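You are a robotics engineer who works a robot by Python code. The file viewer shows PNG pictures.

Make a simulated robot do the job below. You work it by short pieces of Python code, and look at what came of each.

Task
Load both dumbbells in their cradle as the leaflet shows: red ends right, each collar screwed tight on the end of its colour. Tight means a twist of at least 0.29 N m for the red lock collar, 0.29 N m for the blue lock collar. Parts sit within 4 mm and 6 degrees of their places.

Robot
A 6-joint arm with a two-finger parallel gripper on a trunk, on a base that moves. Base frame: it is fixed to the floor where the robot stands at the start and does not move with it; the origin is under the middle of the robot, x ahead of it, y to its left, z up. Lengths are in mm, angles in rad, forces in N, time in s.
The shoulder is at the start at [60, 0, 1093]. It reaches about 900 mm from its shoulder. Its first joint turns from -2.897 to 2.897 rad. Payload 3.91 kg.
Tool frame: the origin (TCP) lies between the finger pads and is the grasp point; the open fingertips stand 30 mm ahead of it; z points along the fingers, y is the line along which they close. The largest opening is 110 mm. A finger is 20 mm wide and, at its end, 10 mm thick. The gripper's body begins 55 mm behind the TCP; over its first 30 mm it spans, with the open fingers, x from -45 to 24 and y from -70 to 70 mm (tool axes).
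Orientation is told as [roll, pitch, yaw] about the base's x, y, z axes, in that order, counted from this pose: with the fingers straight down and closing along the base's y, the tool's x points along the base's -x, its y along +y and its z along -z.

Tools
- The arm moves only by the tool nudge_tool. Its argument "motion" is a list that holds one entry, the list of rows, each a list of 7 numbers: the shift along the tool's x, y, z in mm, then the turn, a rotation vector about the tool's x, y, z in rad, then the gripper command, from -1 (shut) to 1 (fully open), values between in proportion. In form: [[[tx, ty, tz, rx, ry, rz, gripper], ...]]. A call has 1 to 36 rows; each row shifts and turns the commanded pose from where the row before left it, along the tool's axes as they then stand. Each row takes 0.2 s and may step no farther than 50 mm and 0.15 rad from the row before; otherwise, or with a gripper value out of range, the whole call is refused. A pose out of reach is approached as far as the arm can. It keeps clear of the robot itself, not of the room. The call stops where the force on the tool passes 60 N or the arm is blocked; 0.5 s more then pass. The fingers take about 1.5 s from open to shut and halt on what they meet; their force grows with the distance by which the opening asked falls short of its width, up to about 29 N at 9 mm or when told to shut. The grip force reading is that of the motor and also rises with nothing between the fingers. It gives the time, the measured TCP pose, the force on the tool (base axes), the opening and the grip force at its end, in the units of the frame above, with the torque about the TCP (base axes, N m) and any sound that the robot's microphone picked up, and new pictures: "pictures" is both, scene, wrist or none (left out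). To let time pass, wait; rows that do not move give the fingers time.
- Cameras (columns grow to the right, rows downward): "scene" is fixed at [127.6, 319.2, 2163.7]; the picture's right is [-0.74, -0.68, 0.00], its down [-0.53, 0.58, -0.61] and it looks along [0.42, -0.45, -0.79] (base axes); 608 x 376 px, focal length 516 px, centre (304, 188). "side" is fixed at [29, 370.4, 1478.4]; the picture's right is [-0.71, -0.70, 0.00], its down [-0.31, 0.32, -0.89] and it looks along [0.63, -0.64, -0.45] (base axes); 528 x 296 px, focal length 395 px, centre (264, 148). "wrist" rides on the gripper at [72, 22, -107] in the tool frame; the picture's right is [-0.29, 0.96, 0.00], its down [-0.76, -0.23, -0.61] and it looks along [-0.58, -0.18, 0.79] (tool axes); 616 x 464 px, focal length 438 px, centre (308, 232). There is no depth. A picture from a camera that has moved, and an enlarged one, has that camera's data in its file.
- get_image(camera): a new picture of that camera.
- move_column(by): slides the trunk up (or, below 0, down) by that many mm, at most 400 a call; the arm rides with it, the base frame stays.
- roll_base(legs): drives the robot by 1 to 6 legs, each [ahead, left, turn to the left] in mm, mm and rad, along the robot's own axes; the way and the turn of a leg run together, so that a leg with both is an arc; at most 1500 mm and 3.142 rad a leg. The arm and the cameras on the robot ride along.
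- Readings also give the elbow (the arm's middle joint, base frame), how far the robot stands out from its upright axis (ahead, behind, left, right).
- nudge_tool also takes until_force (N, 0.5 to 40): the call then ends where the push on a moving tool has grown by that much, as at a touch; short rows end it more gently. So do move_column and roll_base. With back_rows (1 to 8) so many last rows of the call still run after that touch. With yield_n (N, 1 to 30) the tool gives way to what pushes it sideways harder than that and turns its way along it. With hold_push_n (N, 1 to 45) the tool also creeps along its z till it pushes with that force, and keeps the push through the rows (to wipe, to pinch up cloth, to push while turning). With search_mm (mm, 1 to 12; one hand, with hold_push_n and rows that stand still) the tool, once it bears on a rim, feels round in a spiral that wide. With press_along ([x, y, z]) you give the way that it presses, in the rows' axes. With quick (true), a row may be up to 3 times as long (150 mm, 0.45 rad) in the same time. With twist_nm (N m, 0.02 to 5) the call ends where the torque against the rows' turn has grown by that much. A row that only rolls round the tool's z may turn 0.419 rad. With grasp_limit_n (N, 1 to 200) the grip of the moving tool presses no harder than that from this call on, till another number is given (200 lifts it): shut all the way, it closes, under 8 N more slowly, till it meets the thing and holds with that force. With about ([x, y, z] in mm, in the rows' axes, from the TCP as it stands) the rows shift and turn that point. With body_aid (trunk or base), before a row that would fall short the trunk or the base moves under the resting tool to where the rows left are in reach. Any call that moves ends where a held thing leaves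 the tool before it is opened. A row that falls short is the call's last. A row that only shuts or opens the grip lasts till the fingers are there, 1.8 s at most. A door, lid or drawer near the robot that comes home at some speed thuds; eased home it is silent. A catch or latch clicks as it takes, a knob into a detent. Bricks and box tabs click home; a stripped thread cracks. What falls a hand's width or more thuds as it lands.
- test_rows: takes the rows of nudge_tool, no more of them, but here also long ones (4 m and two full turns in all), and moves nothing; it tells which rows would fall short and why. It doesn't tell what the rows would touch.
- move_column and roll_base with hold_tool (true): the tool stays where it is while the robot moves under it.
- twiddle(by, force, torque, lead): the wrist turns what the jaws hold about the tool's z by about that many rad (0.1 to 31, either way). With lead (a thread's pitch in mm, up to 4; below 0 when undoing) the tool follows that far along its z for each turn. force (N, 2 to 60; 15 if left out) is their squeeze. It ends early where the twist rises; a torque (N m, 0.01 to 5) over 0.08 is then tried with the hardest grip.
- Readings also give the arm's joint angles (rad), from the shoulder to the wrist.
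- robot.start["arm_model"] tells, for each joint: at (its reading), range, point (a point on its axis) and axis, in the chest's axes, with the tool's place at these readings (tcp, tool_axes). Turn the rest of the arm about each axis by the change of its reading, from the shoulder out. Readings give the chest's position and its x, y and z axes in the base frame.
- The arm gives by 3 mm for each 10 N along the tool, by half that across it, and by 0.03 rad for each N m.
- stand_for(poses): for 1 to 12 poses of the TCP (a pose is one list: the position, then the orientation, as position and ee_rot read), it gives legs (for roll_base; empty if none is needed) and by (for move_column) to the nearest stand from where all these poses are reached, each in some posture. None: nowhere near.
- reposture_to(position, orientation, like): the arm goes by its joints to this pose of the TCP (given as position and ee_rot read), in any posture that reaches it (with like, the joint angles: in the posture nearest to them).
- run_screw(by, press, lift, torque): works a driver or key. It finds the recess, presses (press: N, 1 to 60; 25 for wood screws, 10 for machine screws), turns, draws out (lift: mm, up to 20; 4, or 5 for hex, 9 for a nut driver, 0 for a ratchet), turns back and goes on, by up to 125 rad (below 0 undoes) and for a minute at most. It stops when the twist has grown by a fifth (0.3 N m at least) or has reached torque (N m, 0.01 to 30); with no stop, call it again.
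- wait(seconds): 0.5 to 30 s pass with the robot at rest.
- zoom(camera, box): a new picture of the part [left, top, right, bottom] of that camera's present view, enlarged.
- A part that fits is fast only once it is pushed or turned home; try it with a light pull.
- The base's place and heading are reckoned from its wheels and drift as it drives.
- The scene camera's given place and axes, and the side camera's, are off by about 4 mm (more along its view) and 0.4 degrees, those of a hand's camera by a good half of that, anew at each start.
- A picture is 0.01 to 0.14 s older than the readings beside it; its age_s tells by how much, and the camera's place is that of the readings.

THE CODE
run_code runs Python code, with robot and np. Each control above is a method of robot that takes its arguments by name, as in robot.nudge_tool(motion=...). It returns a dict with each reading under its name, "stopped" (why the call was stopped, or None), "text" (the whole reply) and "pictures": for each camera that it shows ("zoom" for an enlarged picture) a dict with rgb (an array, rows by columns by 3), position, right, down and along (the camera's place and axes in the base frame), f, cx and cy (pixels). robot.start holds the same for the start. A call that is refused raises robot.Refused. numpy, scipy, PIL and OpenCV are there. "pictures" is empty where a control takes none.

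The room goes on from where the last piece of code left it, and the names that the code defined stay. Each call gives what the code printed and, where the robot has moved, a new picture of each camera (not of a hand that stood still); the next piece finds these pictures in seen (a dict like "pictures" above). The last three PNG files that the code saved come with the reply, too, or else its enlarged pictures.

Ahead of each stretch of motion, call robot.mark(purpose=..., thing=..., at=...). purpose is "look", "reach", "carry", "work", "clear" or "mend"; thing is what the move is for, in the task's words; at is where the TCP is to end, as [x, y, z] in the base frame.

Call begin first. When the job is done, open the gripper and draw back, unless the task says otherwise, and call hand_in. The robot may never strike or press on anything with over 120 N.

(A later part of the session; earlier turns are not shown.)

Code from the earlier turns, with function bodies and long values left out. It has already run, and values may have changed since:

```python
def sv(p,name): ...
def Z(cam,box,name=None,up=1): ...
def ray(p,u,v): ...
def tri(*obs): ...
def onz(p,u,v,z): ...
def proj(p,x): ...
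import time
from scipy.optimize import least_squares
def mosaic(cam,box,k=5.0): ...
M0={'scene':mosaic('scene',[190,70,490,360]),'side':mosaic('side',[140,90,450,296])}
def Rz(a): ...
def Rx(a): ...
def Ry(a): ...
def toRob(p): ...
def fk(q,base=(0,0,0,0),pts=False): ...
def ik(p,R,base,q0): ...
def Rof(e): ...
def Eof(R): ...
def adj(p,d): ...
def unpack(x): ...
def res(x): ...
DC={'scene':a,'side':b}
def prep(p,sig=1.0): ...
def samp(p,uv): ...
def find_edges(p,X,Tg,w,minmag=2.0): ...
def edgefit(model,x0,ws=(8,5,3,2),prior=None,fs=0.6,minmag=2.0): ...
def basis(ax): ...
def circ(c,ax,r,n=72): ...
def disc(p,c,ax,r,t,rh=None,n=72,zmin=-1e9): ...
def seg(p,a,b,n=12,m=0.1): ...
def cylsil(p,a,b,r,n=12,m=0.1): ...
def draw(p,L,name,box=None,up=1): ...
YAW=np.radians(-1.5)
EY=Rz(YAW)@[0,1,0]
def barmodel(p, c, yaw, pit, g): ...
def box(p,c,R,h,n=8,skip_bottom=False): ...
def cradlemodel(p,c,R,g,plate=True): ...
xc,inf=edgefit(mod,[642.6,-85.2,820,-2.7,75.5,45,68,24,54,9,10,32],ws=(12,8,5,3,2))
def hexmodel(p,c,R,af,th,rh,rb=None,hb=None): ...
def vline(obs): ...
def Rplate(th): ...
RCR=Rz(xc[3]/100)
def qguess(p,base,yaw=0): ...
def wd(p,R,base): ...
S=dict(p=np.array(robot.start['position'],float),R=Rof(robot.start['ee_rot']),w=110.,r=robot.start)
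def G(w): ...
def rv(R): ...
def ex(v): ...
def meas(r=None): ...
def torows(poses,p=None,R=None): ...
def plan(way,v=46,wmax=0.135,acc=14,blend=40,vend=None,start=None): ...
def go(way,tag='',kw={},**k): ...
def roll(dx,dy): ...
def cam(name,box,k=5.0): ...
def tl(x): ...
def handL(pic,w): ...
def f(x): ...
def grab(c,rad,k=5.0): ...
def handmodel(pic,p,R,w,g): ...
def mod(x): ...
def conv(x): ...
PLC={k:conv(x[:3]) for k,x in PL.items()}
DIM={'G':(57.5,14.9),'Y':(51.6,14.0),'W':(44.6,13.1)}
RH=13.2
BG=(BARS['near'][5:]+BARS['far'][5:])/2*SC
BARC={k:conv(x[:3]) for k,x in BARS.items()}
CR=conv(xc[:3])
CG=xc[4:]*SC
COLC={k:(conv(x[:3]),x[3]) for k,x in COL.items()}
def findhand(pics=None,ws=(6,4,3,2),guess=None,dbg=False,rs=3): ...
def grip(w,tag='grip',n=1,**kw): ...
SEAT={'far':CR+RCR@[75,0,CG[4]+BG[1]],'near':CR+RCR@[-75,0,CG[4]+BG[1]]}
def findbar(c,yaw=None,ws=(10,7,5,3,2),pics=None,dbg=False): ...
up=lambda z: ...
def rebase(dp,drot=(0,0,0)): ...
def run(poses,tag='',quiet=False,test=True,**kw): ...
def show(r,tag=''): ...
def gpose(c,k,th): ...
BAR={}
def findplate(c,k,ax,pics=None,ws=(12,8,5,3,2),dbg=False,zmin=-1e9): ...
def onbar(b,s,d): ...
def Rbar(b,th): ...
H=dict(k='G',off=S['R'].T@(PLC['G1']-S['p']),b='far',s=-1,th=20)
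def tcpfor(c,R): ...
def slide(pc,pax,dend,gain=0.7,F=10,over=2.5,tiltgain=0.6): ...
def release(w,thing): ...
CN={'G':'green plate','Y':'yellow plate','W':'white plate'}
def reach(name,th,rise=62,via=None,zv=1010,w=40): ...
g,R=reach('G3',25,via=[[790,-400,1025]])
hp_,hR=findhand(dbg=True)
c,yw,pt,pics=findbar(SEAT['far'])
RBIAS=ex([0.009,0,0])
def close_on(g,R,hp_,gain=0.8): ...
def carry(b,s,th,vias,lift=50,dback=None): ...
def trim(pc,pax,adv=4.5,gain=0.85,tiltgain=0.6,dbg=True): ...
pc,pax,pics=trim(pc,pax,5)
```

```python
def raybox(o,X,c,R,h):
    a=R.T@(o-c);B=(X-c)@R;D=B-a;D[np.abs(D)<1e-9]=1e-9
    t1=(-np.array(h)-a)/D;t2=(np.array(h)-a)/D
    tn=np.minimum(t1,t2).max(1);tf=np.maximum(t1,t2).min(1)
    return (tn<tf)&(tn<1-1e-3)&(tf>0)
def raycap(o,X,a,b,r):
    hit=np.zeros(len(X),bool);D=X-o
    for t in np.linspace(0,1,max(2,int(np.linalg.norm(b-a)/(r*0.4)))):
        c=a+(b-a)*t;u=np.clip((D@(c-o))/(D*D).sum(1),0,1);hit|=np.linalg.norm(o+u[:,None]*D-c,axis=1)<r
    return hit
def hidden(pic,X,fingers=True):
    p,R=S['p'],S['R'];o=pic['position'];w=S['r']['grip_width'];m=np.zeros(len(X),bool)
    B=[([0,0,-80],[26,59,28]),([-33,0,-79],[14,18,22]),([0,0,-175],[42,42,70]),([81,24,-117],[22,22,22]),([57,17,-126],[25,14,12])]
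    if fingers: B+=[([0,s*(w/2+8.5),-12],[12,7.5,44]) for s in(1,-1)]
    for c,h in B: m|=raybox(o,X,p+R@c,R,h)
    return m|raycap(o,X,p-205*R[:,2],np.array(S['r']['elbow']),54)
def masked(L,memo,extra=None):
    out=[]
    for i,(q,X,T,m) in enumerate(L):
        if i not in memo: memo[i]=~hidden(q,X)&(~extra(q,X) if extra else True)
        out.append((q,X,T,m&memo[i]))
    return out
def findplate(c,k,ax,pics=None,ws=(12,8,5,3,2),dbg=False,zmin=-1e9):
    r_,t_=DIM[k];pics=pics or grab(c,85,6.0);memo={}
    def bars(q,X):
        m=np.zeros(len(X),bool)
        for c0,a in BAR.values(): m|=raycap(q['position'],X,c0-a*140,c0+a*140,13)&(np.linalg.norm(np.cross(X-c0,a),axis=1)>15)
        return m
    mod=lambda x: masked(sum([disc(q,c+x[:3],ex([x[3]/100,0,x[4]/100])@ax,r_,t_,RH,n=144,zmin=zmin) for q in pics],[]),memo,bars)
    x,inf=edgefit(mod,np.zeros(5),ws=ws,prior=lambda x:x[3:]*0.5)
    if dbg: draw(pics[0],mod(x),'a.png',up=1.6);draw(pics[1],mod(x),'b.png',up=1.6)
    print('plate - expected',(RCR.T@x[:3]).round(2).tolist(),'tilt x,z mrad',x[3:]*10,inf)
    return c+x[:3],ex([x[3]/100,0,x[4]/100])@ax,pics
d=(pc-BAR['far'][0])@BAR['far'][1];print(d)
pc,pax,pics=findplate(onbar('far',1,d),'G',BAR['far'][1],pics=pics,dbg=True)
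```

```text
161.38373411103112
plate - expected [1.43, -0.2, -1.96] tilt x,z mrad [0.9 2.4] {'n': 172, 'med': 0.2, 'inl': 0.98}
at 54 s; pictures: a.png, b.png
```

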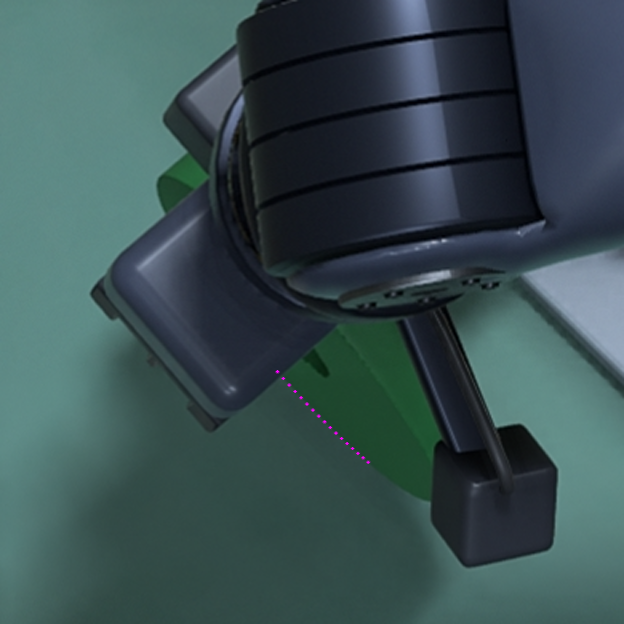

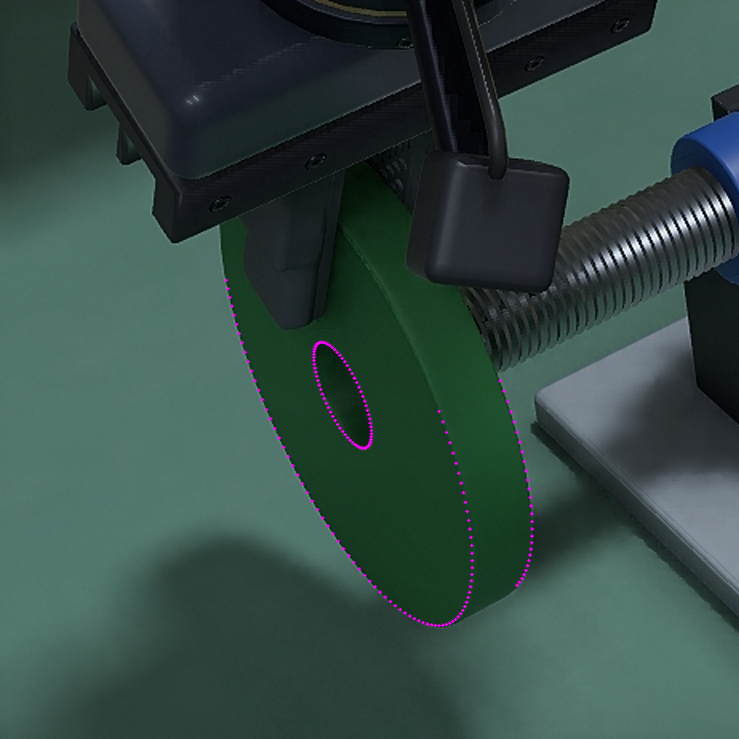

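```python
def hidden(pic,X,fingers=True):
    p,R=S['p'],S['R'];o=pic['position'];w=S['r']['grip_width'];m=np.zeros(len(X),bool)
    B=[([0,0,-79],[23,56,24]),([-32,0,-79],[12,15,19])]
    if fingers: B+=[([0,s*(w/2+7.5),-12],[10.5,6,42]) for s in(1,-1)]
    for c,h in B: m|=raybox(o,X,p+R@c,R,h)
    m|=raycap(o,X,p+R@[0,0,-130],p+R@[0,0,-200],38)|raycap(o,X,p+R@[79,24,-116],p+R@[80,24,-117],17)|raycap(o,X,p+R@[35,10,-127],p+R@[75,23,-122],7)
    return m|raycap(o,X,p-205*R[:,2],np.array(S['r']['elbow']),44)
pc,pax,pics=findplate(onbar('far',1,d),'G',BAR['far'][1],pics=pics,dbg=True)
```

```text
plate - expected [0.64, 0.09, -1.32] tilt x,z mrad [-0.5  3.6] {'n': 255, 'med': 0.26, 'inl': 0.95}
at 54 s; pictures: a.png, b.png
```

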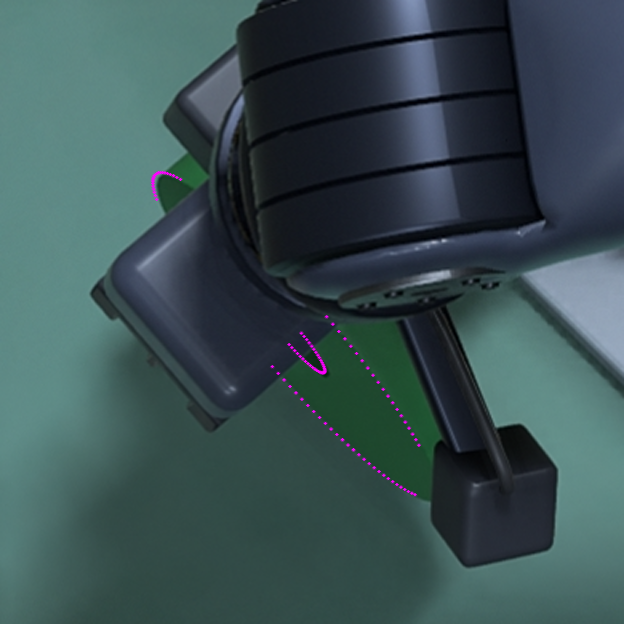

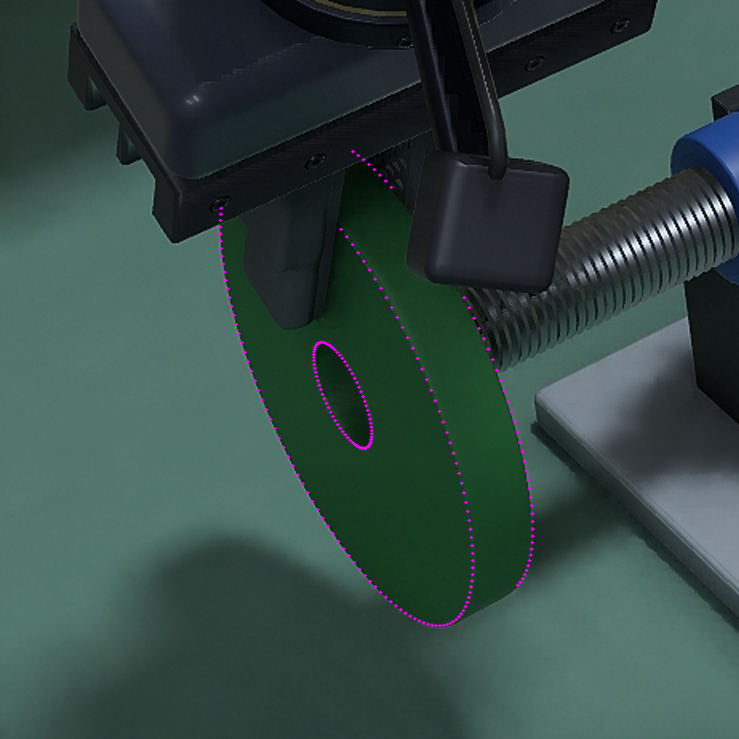

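```python
r=slide(pc,pax,H['dend'],gain=0.5,over=2)
pc,pax,pics=findplate(onbar('far',1,77.7),'G',BAR['far'][1],dbg=True)
```

```text
slide t 56.9 aim [710.7  25.2 961.7] read-aim [-0.9 -3.2 -2.3] mrad [ -4. -19.  -1.] F [2.1, 0.1, -13.3] M [-0.06, -0.1, -0.05] w 14.8 28.7 | stop: stopped in row 12: the force on the tool changed by as much as was asked; the commanded pose now lies on the row's line, as far along as the tool got | []
plate - expected [-8.55, 3.96, 11.14] tilt x,z mrad [-91.1 -24.8] {'n': 69, 'med': 0.47, 'inl': 0.72}
at 57 s; pictures: scene, wrist, side, a.png, b.png
```

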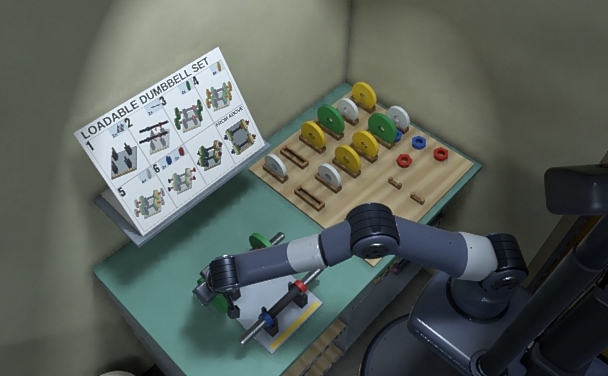

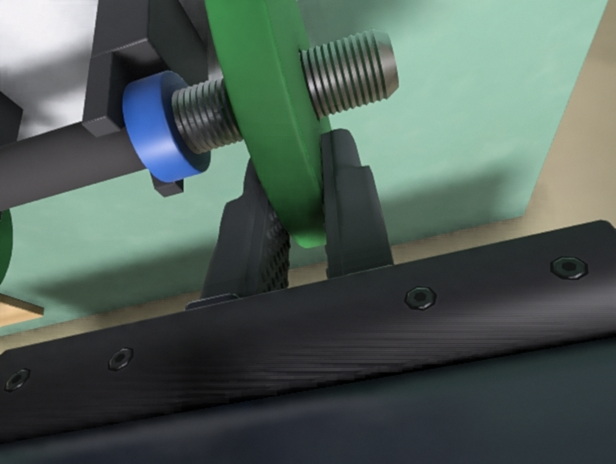

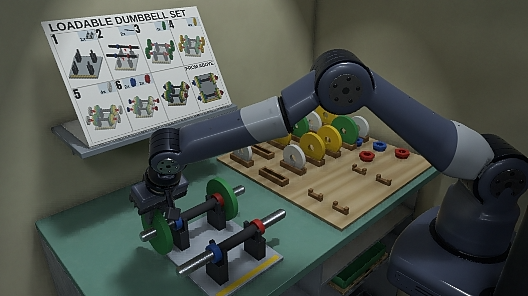

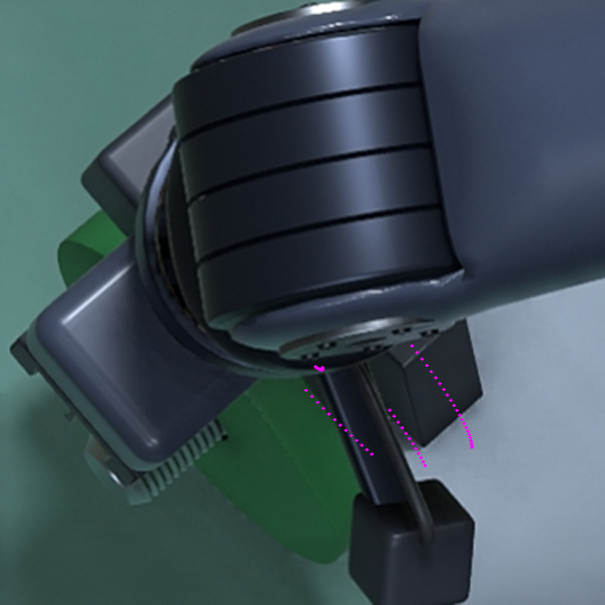

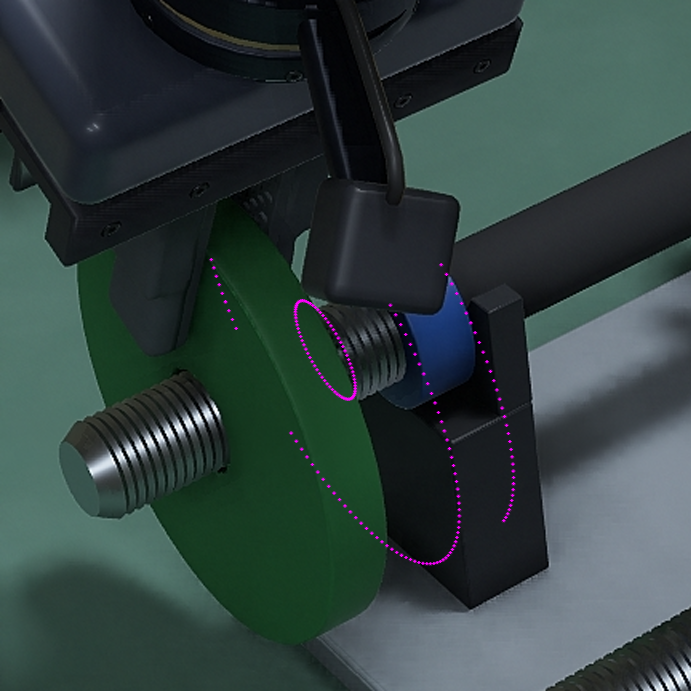

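```python
def cur(): return S['p']+S['R']@H['off']
def dcur(): return H['s']*(cur()-BAR[H['b']][0])@BAR[H['b']][1]
pc,pax,pics=findplate(onbar('far',1,dcur()),'G',BAR['far'][1],dbg=True)
def cont(dlat=(0,0),F=15,over=2,pc=None):
    b,s=H['b'],H['s'];c0,ax=BAR[b];d=s*(pc-c0)@ax if pc is not None else dcur()
    p1=S['p']+RCR@[dlat[0],0,dlat[1]]
    return run(plan([dict(p=p1-s*ax*3,v=4,b=1.5),dict(p=p1-s*ax*(d-H['dend']+over),v=5)]),'slide',until_force=F)
r=cont((0.6,-0.8),pc=pc)
pc,pax,pics=findplate(onbar('far',1,dcur()),'G',BAR['far'][1],dbg=True);print('d',H['s']*(pc-BAR['far'][0])@BAR['far'][1])
```

```text
plate - expected [1.44, 2.48, -0.85] tilt x,z mrad [ 0.5 -2.8] {'n': 254, 'med': 0.21, 'inl': 0.94}
slide t 58.8 aim [710.7 -10.2 960.7] read-aim [ 0.1  0.3 -2.4] mrad [-2. -9.  0.] F [0.7, 1.9, -11.6] M [0.08, -0.01, -0.04] w 14.8 29.2 | stop: None | []
plate - expected [-0.71, 5.11, 0.22] tilt x,z mrad [-0.8 -4.3] {'n': 282, 'med': 0.19, 'inl': 0.92}
d 78.38777790244491
at 59 s; pictures: scene, wrist, side, a.png, b.png
```

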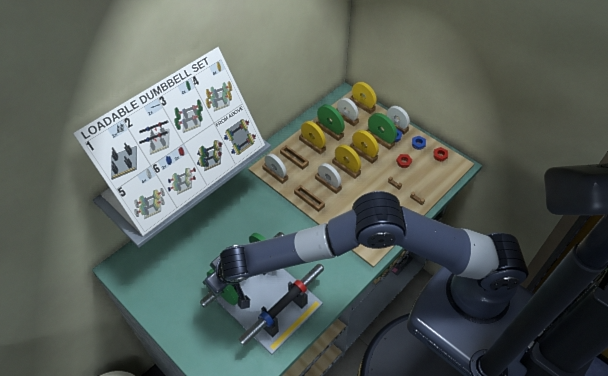

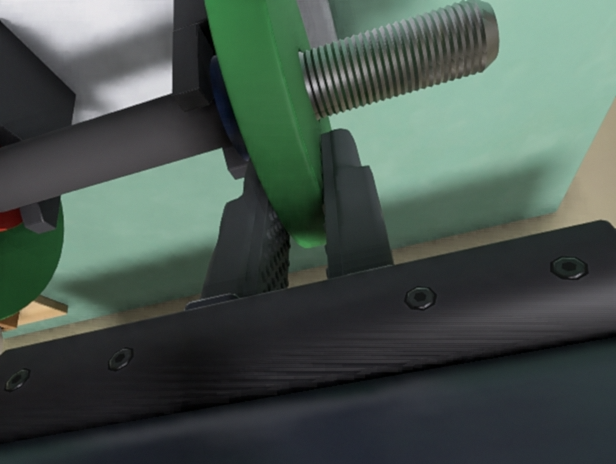

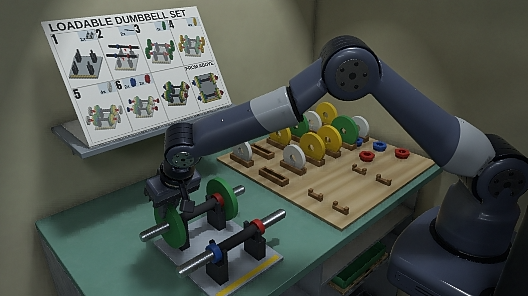

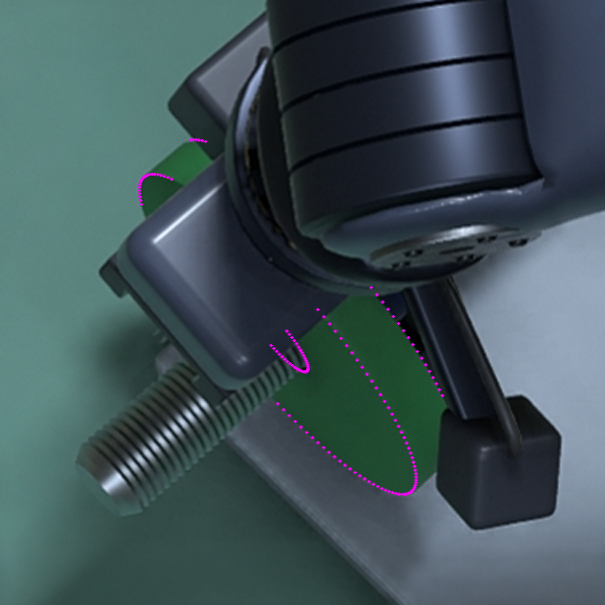

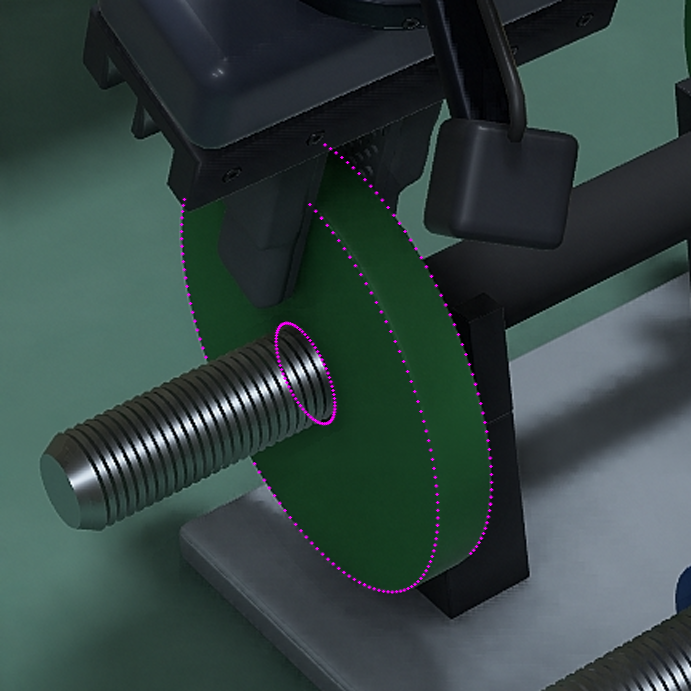

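```python
OFF0=np.array([0.5,3.8,-2.3])
def off(x): return OFF0+np.array([0.004*(x[0]-650)-0.003*(x[1]+300),0.003*(x[1]+300)*0.5,-0.006*(x[0]-650)])
def anchor(k=0.7):
    m=meas()[0];e=m+off(m)-S['p'];rebase(k*e);return e
def letgo(w):
    robot.mark(purpose='clear',thing=CN[H['k']],at=(S['p']+up(50)).tolist())
    p=S['p']+H['s']*1.0*BAR[H['b']][1]-up(0.3)
    run([(p,S['R'],w)],'open',test=False);print('anchor',anchor())
letgo(27)
g,R=reach('G2',20,via=[[730,-200,1030]])
hp_,hR=findhand(dbg=True)
def rebar(b):
    c,yw,pt,pics=findbar(SEAT[b]);BAR[b]=(c,Rz(yw)@Rx(pt)@[0,1,0]);return pics
pics=rebar('far');sv(pics[0],'c.png')
for s in(1,-1): findplate(onbar('far',s,77.7),'G',BAR['far'][1])
```

```text
open t 60.1 aim [710.7  -9.2 960.4] read-aim [ 0.4 -0.2 -1.8] mrad [-1.  0.  1.] F [-1.2, -0.6, 0.0] M [0.02, 0.01, 0.01] w 26.9 0.1 | stop: None | []
anchor [ 0.3  4.  -4.4]
to G2 t 65.1 aim [ 754.6 -781.1  940.2] read-aim [-2.6 -1.4  4.8] mrad [-3. -4.  0.] F [-0.5, -0.2, -0.2] M [0.03, -0.01, -0.01] w 40.2 0.0 | stop: None | []
hand - aim [0.57, -1.26, 0.87] mrad [-4.7 -0.  -0.7] {'n': 142, 'med': 0.42, 'inl': 0.86}
bar - expected (cradle axes) [-0.59, 0.98, 0.83] yaw,pitch mrad [12.5 10.2] {'n': 246, 'med': 0.33, 'inl': 0.88}
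plate - expected [2.4, -0.48, -2.81] tilt x,z mrad [-11.5  -2.7] {'n': 403, 'med': 0.35, 'inl': 0.89}
plate - expected [0.15, -0.54, -0.76] tilt x,z mrad [-12.6 -10.6] {'n': 366, 'med': 0.42, 'inl': 0.94}
at 65 s; pictures: scene, wrist, side, a.png, b.png, c.png
```

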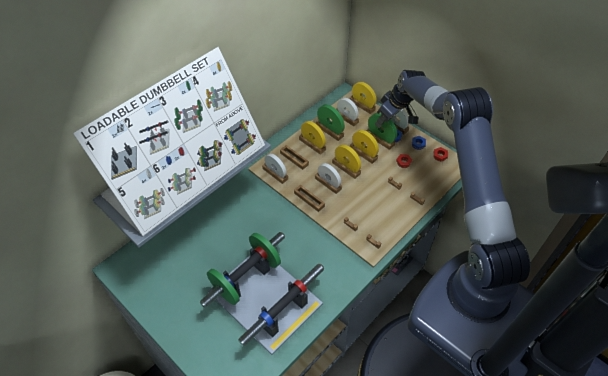

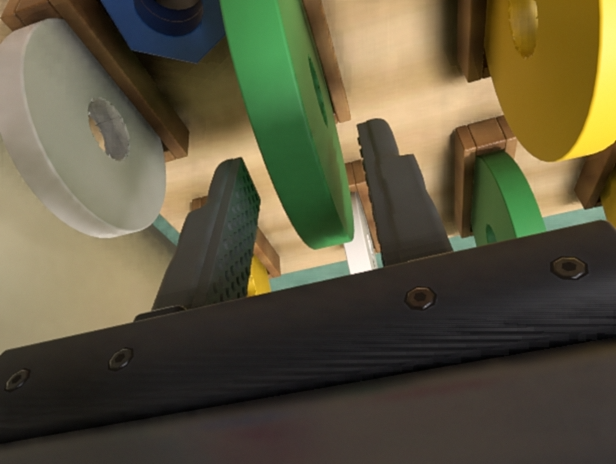

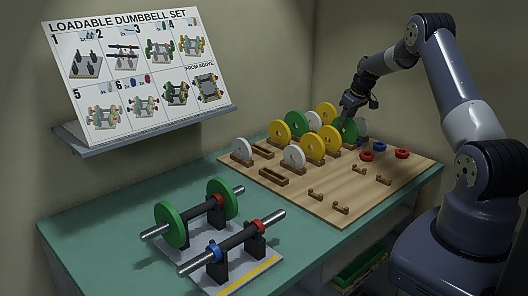

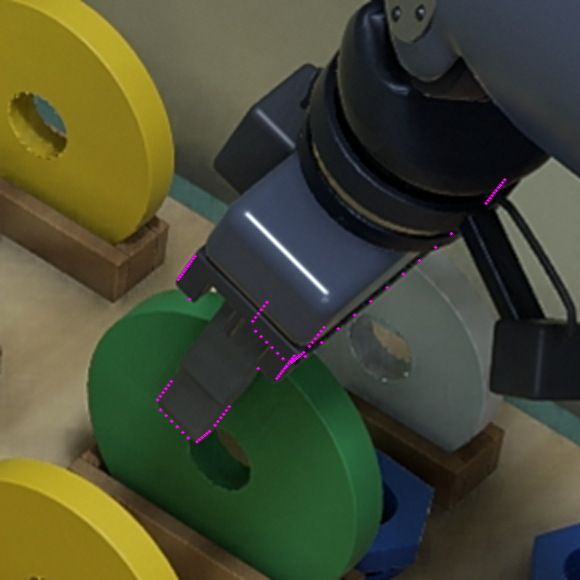

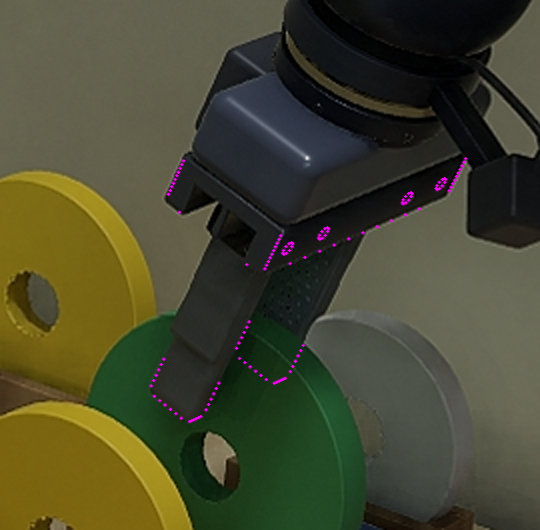

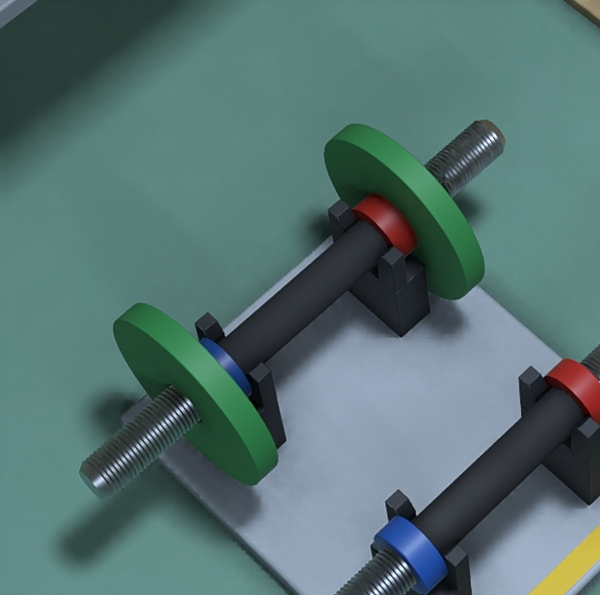

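```python
MN={n:prep(mosaic(n,b,6.0)) for n,b in(('scene',[190,220,335,360]),('side',[130,165,300,296]))}
pn=list(PLC)
def cr2(p,c,R,g):
    dx,yi,yo,hx,hz,pt,ph,px,py=g;L=[]
    for sx in(1,-1):
        for sy in(1,-1):
            for q,X,T,m in box(p,c+R@[sx*dx,sy*(yi+yo)/2,hz/2],R,[hx,(yo-yi)/2,hz/2],n=12):
                x=(X-c)@R;L.append((q,X,T,m&(x[:,2]<hz-0.1)))
    return L
def BAmodel(x):
    d={'scene':DC['scene']+np.r_[0,0,0,x[0:3]/1000],'side':DC['side']+np.r_[x[6:9],x[3:6]/1000]}
    P0=[adj(M0[n],d[n]) for n in d];P1=[adj(MN[n],d[n]) for n in d]
    c=CR+x[9:12];R=Rz(xc[3]/100+x[12]/1000);g=np.r_[CG[:5]+x[13:18],0,0,0,0];L=[]
    for q in P0: L+=cr2(q,c,R,g)
    zt=828+x[18]
    for i,k in enumerate(pn):
        j='GYW'.index(k[0]);r_=DIM[k[0]][0]+x[19+j];t_=DIM[k[0]][1]+x[22+j]
        cc=np.r_[PLC[k][:2]+x[40+2*i:42+2*i],zt+r_]
        for q in P0: L+=disc(q,cc,EY,r_,t_,RH+x[25],n=48,zmin=853)
    bg=BG+x[26:33]
    for i,k in enumerate(BARC):
        cc=np.r_[BARC[k][:2]+x[64+2*i:66+2*i],852.6+x[33]]
        for q in P0: L+=barmodel(q,cc,YAW+x[34]/1000,0,bg)
    zb=c[2]+g[4]+bg[1]+x[35]
    for i,k in enumerate(('near','far')):
        cc=np.r_[SEAT[k][:2]+x[68+3*i:70+3*i],zb];yw=xc[3]/100+x[70+3*i]/1000;ax=Rz(yw)@[0,1,0]
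        for q in P1:
            B=barmodel(q,cc,yw,0,bg)
            if k=='far':
                B=[(a,X,T,m&((abs((X-cc)@ax)<69)|((X-cc)@ax>90)|((X-cc)@ax<-122))) for a,X,T,m in B]
                for s,o in((1,74),(-1,75)): B+=disc(q,cc+s*ax*(77.7+x[o])-up(RH+x[25]-bg[4]),ax,DIM['G'][0]+x[19],DIM['G'][1]+x[22],n=96)
            L+=B
    return L
def BAprior(x): return np.r_[x[:6]/7,x[6:9]/3,x[9:12]/3,x[35]*2,x[36:40]]
t0=time.time()
xb,inf=edgefit(BAmodel,np.zeros(76),ws=(4,2.5),prior=BAprior);print(time.time()-t0,inf)
print('rot mrad',xb[:6],'side shift',xb[6:9],'cradle',xb[9:18].round(2).tolist(),'plates',xb[18:26].round(2).tolist(),'bar',(BG+xb[26:33]).round(2).tolist(),xb[33:36],xb[40:])
L=BAmodel(xb);draw(MN['scene'],L,'a.png',up=1.5);draw(MN['side'],L,'b.png',up=1.4)
```

```text
121.9705228805542 {'n': 3987, 'med': 0.18, 'inl': 0.94}
rot mrad [ 4.   0.1  4.2  0.3 -4.7  5.2] side shift [-4.1  3.3 -3.6] cradle [0.57, 7.77, 0.61, 2.99, -0.02, 0.01, -0.13, 0.04, -0.02] plates [1.65, -0.03, -0.21, -0.13, -0.27, -0.06, -0.17, -0.06] bar [12.42, 19.66, 54.9, 69.84, 12.34, 150.09, 9.43] [0.8 3.5 0. ] [ 0.2 10.5  0.2 11.4  0.5 11.8  0.4 13.   0.6 13.9  0.6 15.5 -1.2 12.  -1.  12.6 -1.1 13.6 -1.  14.6 -1.  15.9 -1.  16.9  2.1  9.2  1.6 10.   0.
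  7.   3.   0.3  8.6  8.4 -0.1 -0.2]
at 65 s; pictures: a.png, b.png
```

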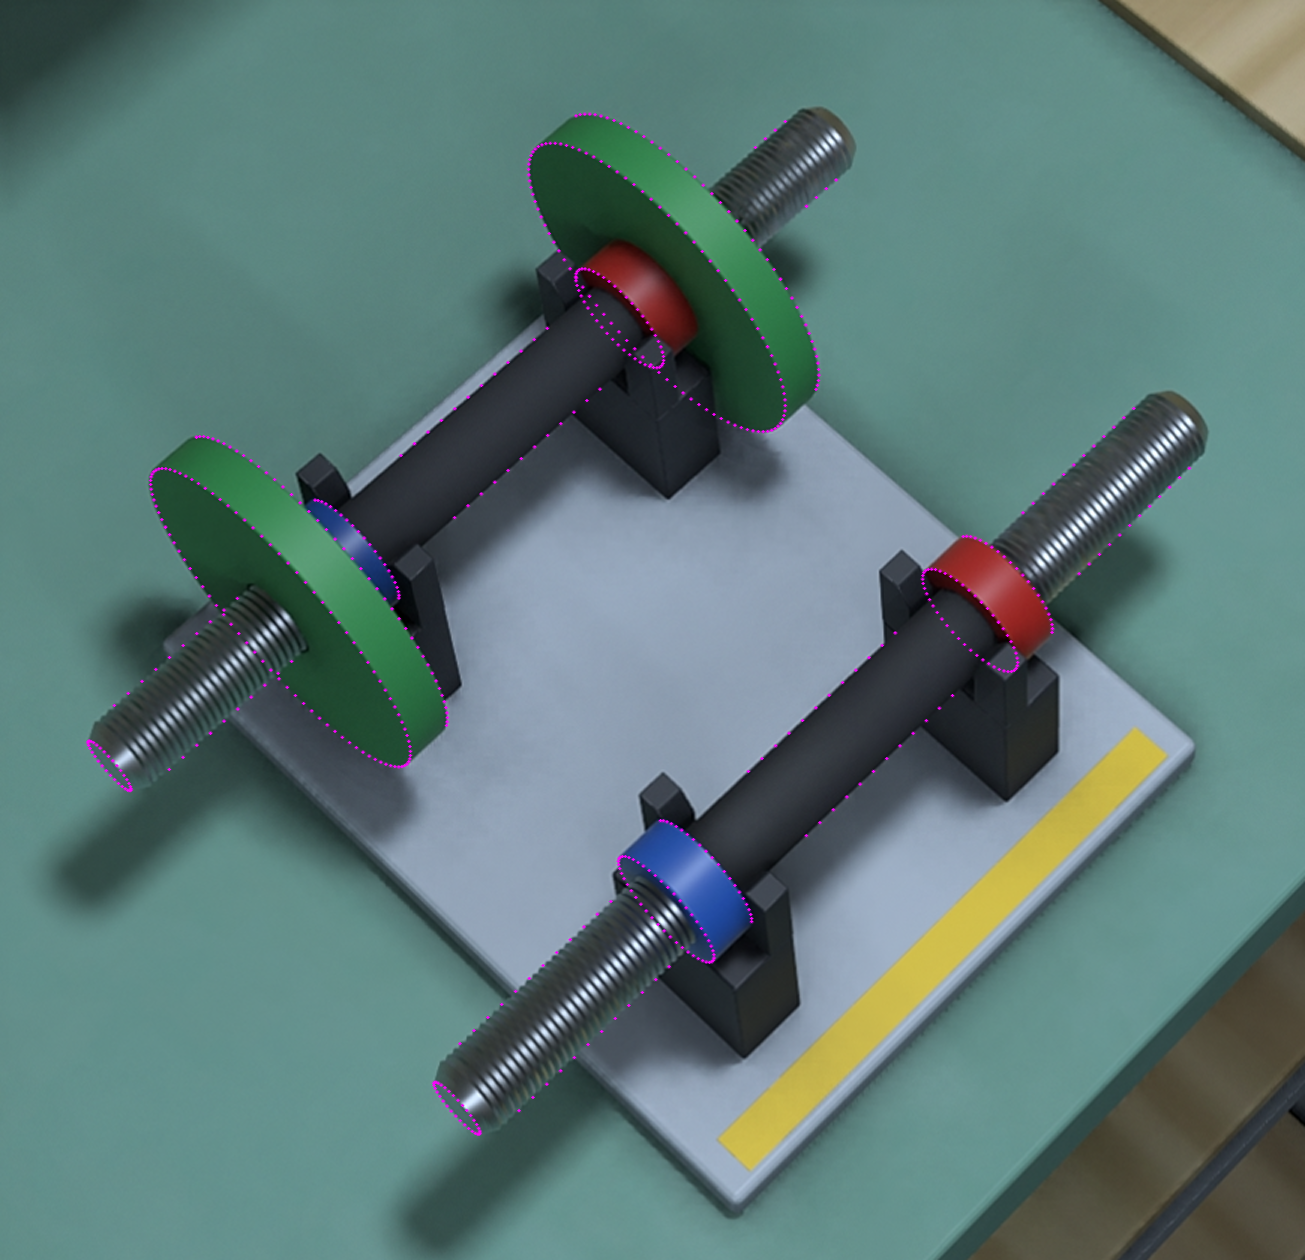

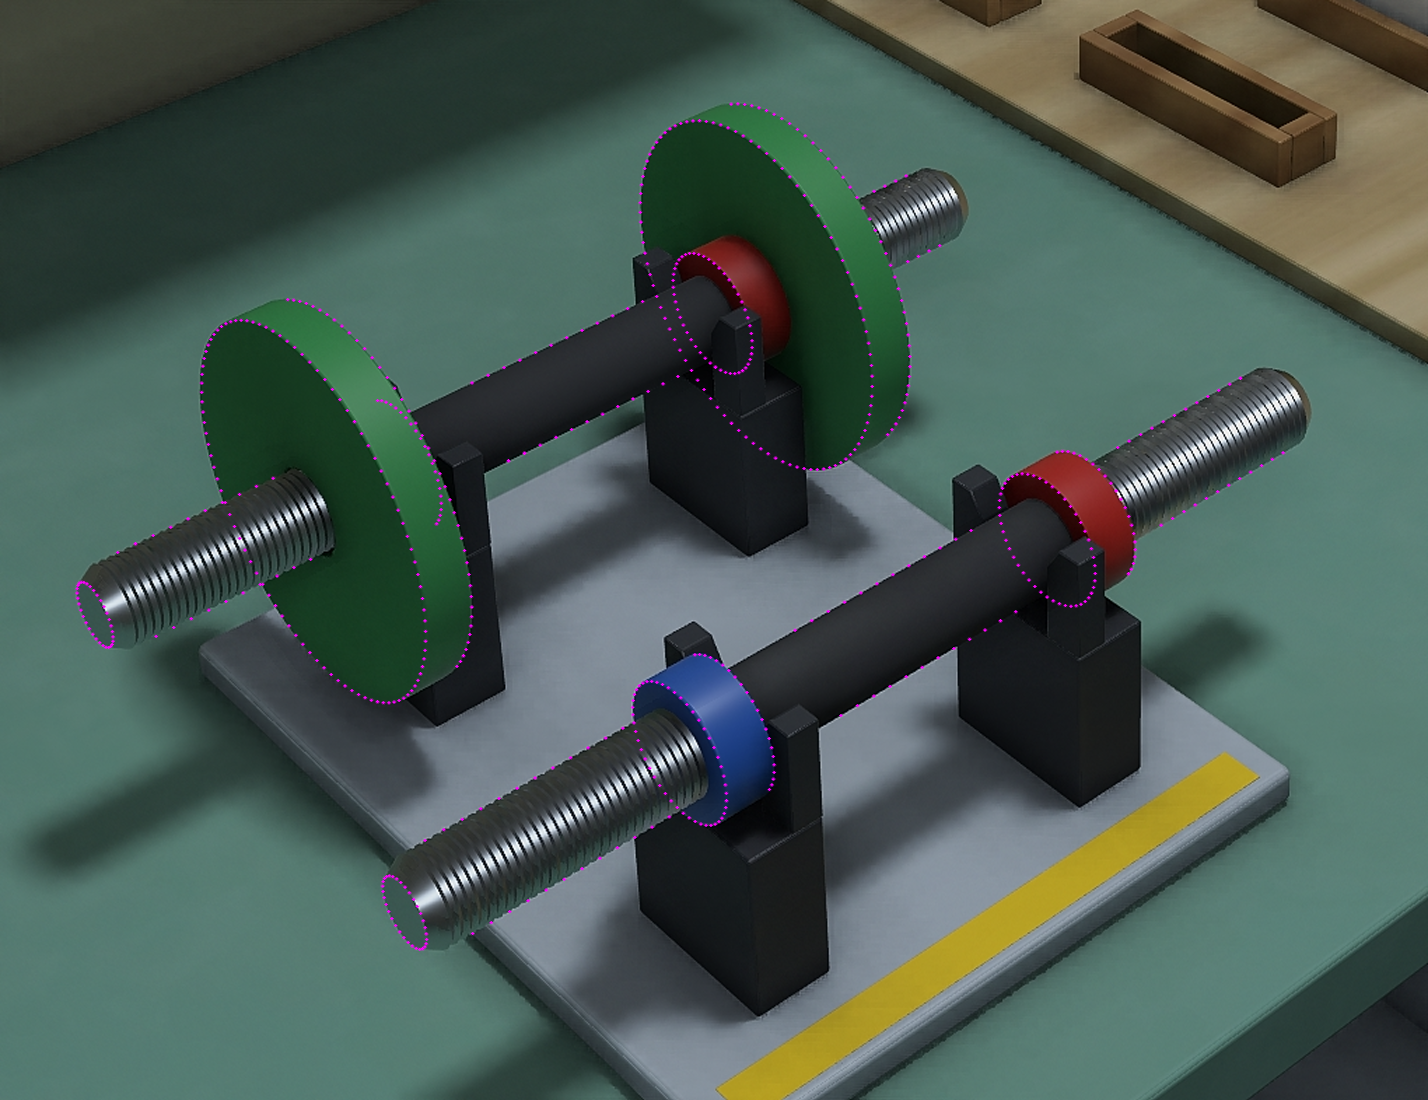

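```python
x=xb
DIM={k:(DIM[k][0]+x[19+j],DIM[k][1]+x[22+j]) for j,k in enumerate('GYW')};RH+=x[25];BG=BG+x[26:33]
newP={k:np.r_[PLC[k][:2]+x[40+2*i:42+2*i],828+x[18]+DIM[k[0]][0]] for i,k in enumerate(pn)}
newC=CR+x[9:12];CG[:5]+=x[13:18]
Pn=np.array([*newP.values()]+[newC]*6);Po=np.array([*PLC.values()]+[CR]*6)
s=least_squares(lambda t:((Pn-newC)@Rz(t[3]/1000).T+newC+t[:3]-Po).ravel(),np.zeros(4));t=s.x;print(t,abs(s.fun).max())
Q=Rz(t[3]/1000);tf=lambda X:Q@(np.array(X)-newC)+newC+t[:3]
d={'scene':DC['scene']+np.r_[0,0,0,x[0:3]/1000],'side':DC['side']+np.r_[x[6:9],x[3:6]/1000]}
for n in d:
    p0=np.array(robot.start['pictures'][n]['position']);DC[n]=np.r_[tf(p0+d[n][:3])-p0,rv(Q@ex(d[n][3:]))]
PLC={k:tf(v) for k,v in newP.items()};CR=tf(newC);CYAW=xc[3]/100+(x[12]+t[3])/1000;RCR=Rz(CYAW)
zb=CR[2]+CG[4]+BG[1]
for i,k in enumerate(('near','far')):
    c=tf(np.r_[SEAT[k][:2]+x[68+3*i:70+3*i],0]);c[2]=zb;BAR[k]=(c,Rz(xc[3]/100+(x[70+3*i]+t[3])/1000)@[0,1,0])
SEAT={'far':CR+RCR@[75,0,CG[4]+BG[1]],'near':CR+RCR@[-75,0,CG[4]+BG[1]]}
YAW=YAW+(x[34]+t[3])/1000;RTB=Rz(YAW);EY=RTB@[0,1,0];EX=RTB@[1,0,0]
A0=adj(M0['scene'],DC['scene']);B0=adj(M0['side'],DC['side'])
print(np.degrees([YAW,CYAW]).round(2).tolist(),CR,SEAT,BAR,DIM,RH,PLC)
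for k,(c,an) in list(COLC.items()):
    mod=lambda x: sum([hexmodel(p,c+x[:3],Rz(np.radians(an+x[3])),47.0,10.9,12.85) for p in(A0,B0)],[])
    xx,inf=edgefit(mod,np.zeros(4),ws=(6,4,2.5),prior=(lambda x:[(c[2]+x[2]-COLC['b1'][0][2])*20]) if k=='b2' else None);COLC[k]=(c+xx[:3],an+xx[3]);print(k,COLC[k],inf)
STACK={'G':69.85+DIM['G'][1]/2,'Y':69.85+DIM['G'][1]+DIM['Y'][1]/2,'W':69.85+DIM['G'][1]+DIM['Y'][1]+DIM['W'][1]/2};print(STACK)
TIP=150.1
def rebar(b,dbg=False,k=6.0):
    "level bar: fit place and yaw only"
    c0=SEAT[b];pics=grab(c0,165,k);memo={}
    def mod(x):
        cc=c0+RCR@[x[0],x[1],0];yw=CYAW+x[2]/1000;ax=Rz(yw)@[0,1,0];L=[]
        for q in pics: L+=barmodel(q,cc,yw,0,BG)
        return masked(L,memo,plates_hide)
    x,inf=edgefit(mod,np.r_[(RCR.T@(BAR[b][0]-c0))[:2],0],ws=(5,3,2))
    BAR[b]=(c0+RCR@[x[0],x[1],0],Rz(CYAW+x[2]/1000)@[0,1,0]);print('bar',b,x.round(2).tolist(),inf)
    if dbg: draw(pics[0],mod(x),'a.png',up=1.3);draw(pics[1],mod(x),'b.png',up=1.3)
    return pics
ON={('far',1):['G'],('far',-1):['G'],('near',1):[],('near',-1):[]}
def plates_hide(q,X,skip=None):
    m=np.zeros(len(X),bool);o=q['position']
    for (b,s),ks in ON.items():
        for k in ks:
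            if skip==(b,s,k): continue
            ax=BAR[b][1];D=X-o
            for f in(-0.5,0,0.5):
                c=onbar(b,s,STACK[k]+f*DIM[k][1]);u=((c-o)@ax)/(D@ax)
                m|=(u<1.0003)&(np.linalg.norm(o+u[:,None]*D-c,axis=1)<DIM[k][0]+1.5)
    return m
hp_,hR=findhand()
```

```text
[  0.7 -11.3  -2.3  -2. ] 5.082932127154777
[-1.41, -1.41] [639.1 -86.  827.1] {'far': array([714.1, -87.8, 899.4]), 'near': array([564.1, -84.1, 899.4])} {'far': (array([713.8, -87.3, 899.4]), array([0., 1., 0.])), 'near': (array([563.6, -84.7, 899.4]), array([0., 1., 0.]))} {'G': (np.float64(57.46754476835016), np.float64(14.633326897071179)), 'Y': (np.float64(51.385086113776744), np.float64(13.935398642227934)), 'W': (np.float64(44.474379223173436), np.float64(12.929457851080592))} 13.141538838948765 {'G1': array([ 768.7, -419.2,  884.8]), 'W1': array([ 765.4, -509. ,  871.8]), 'Y1': array([ 763.7, -599.1,  878.7]), 'Y2': array([ 761.3, -689. ,  878.7]), 'G2': array([ 759.8, -778.8,  884.8]), 'W4': array([ 756.5, -868.7,  871.8]), 'W2': array([ 922.5, -422.9,  871.8]), 'G3': array([ 921.3, -512.8,  884.8]), 'Y3': array([ 918.4, -602.8,  878.7]), 'G4': array([ 916.8, -692.6,  884.8]), 'W3': array([ 913.6, -782.5,  871.8]), 'Y4': array([ 911.7, -872.6,  878.7])}
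r1 (array([ 562.8, -853.8,  846.7]), np.float64(35.463484510150316)) {'n': 193, 'med': 0.18, 'inl': 0.97}
r2 (array([ 637.3, -746.8,  846.7]), np.float64(8.349818024114883)) {'n': 195, 'med': 0.18, 'inl': 0.99}
b1 (array([ 648.3, -848.2,  846.8]), np.float64(33.02082781912312)) {'n': 187, 'med': 0.18, 'inl': 0.99}
b2 (array([ 730. , -819.7,  846.8]), np.float64(23.63423359362068)) {'n': 99, 'med': 0.22, 'inl': 0.97}
{'G': np.float64(77.16666344853559), 'Y': np.float64(91.45102621818515), 'W': np.float64(104.88345446483942)}
hand - aim [1.09, 0.01, 0.55] mrad [-3.4 -0.7  2.3] {'n': 144, 'med': 0.44, 'inl': 0.83}
at 65 s; pictures: 359_zoom.png, 361_zoom.png
```

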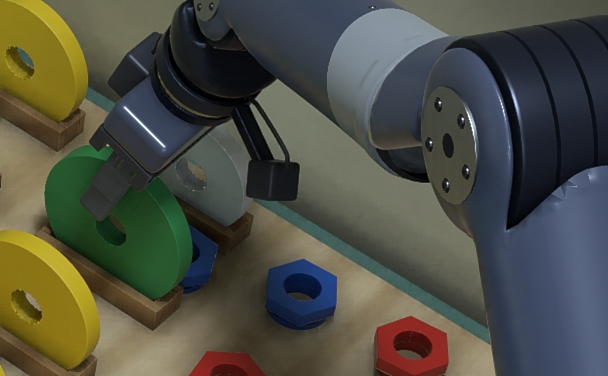

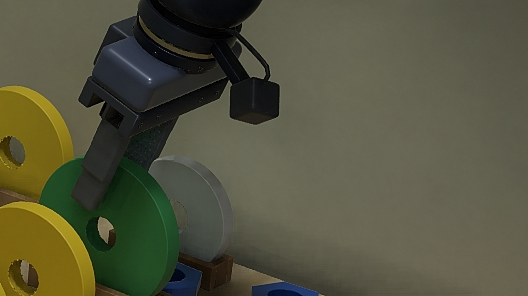

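```python
OFF0=np.array([1.8,1.3,-3.7])
def off(x): return OFF0+np.array([-0.004*(x[1]+300),0,0])
RBIAS=ex([0.006,0,0])
def carry(b,s,th,vias,lift=50):
    k=H['k'];t_=DIM[k][1];H.update(b=b,s=s,th=th,dend=STACK[k]);R=RBIAS@Rbar(b,th);d=TIP+7+t_/2
    robot.mark(purpose='carry',thing=CN[k],at=tcpfor(onbar(b,s,H['dend']),R).tolist())
    way=[dict(p=S['p']+up(lift),v=24 if lift<70 else 34,b=min(lift-30,45))]+[dict(p=tcpfor(v[:3],R),R=R,b=v[3] if len(v)>3 else 60) for v in vias]
    way+=[dict(p=tcpfor(onbar(b,s,d),R),R=R,v=20)]
    go(way,'carry')
    return findplate(onbar(b,s,d),k,BAR[b][1],dbg=True)
def findplate(c,k,ax,pics=None,ws=(12,8,5,3,2),dbg=False,zmin=-1e9,skip=None):
    r_,t_=DIM[k];pics=pics or grab(c,85,6.0);memo={}
    def bars(q,X):
        m=plates_hide(q,X,skip)
        for c0,a in BAR.values(): m|=raycap(q['position'],X,c0-a*140,c0+a*140,13)&(np.linalg.norm(np.cross(X-c0,a),axis=1)>15)
        return m
    mod=lambda x: masked(sum([disc(q,c+x[:3],ex([x[3]/100,0,x[4]/100])@ax,r_,t_,RH,n=144,zmin=zmin) for q in pics],[]),memo,bars)
    x,inf=edgefit(mod,np.zeros(5),ws=ws,prior=lambda x:x[3:]*0.5)
    if dbg: draw(pics[0],mod(x),'a.png',up=1.6);draw(pics[1],mod(x),'b.png',up=1.6)
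    print('plate - expected',(RCR.T@x[:3]).round(2).tolist(),'tilt x,z mrad',x[3:]*10,inf)
    return c+x[:3],ex([x[3]/100,0,x[4]/100])@ax,pics
g,R=gpose(PLC['G2'],'G',20)
close_on(g,R,hp_)
pc,pax,pics=carry('near',1,20,[[620,-520,1003,100],[*onbar('near',-1,70)[:2],995,80],[*(onbar('near',1,176)+up(92)),40],[*onbar('near',1,176)+up(12),10]],lift=122)
```

```text
close t 66.2 aim [ 754.6 -778.7  940.9] read-aim [-4.1 -1.7  5.7] mrad [-8. -1. -6.] F [1.0, -0.1, 0.6] M [-0.02, 0.05, 0.01] w 15.0 29.6 | stop: None | []
carry t 72.3 aim [562.5  79.8 955.5] read-aim [-2.9 -2.6  2.8] mrad [-8. -1. -6.] F [0.0, -0.4, -10.4] M [-0.03, 0.04, -0.04] w 15.0 28.9 | stop: None | []
plate - expected [-3.63, -3.02, -3.85] tilt x,z mrad [1.6 2. ] {'n': 245, 'med': 0.17, 'inl': 0.96}
at 72 s; pictures: scene, wrist, side, a.png, b.png
```

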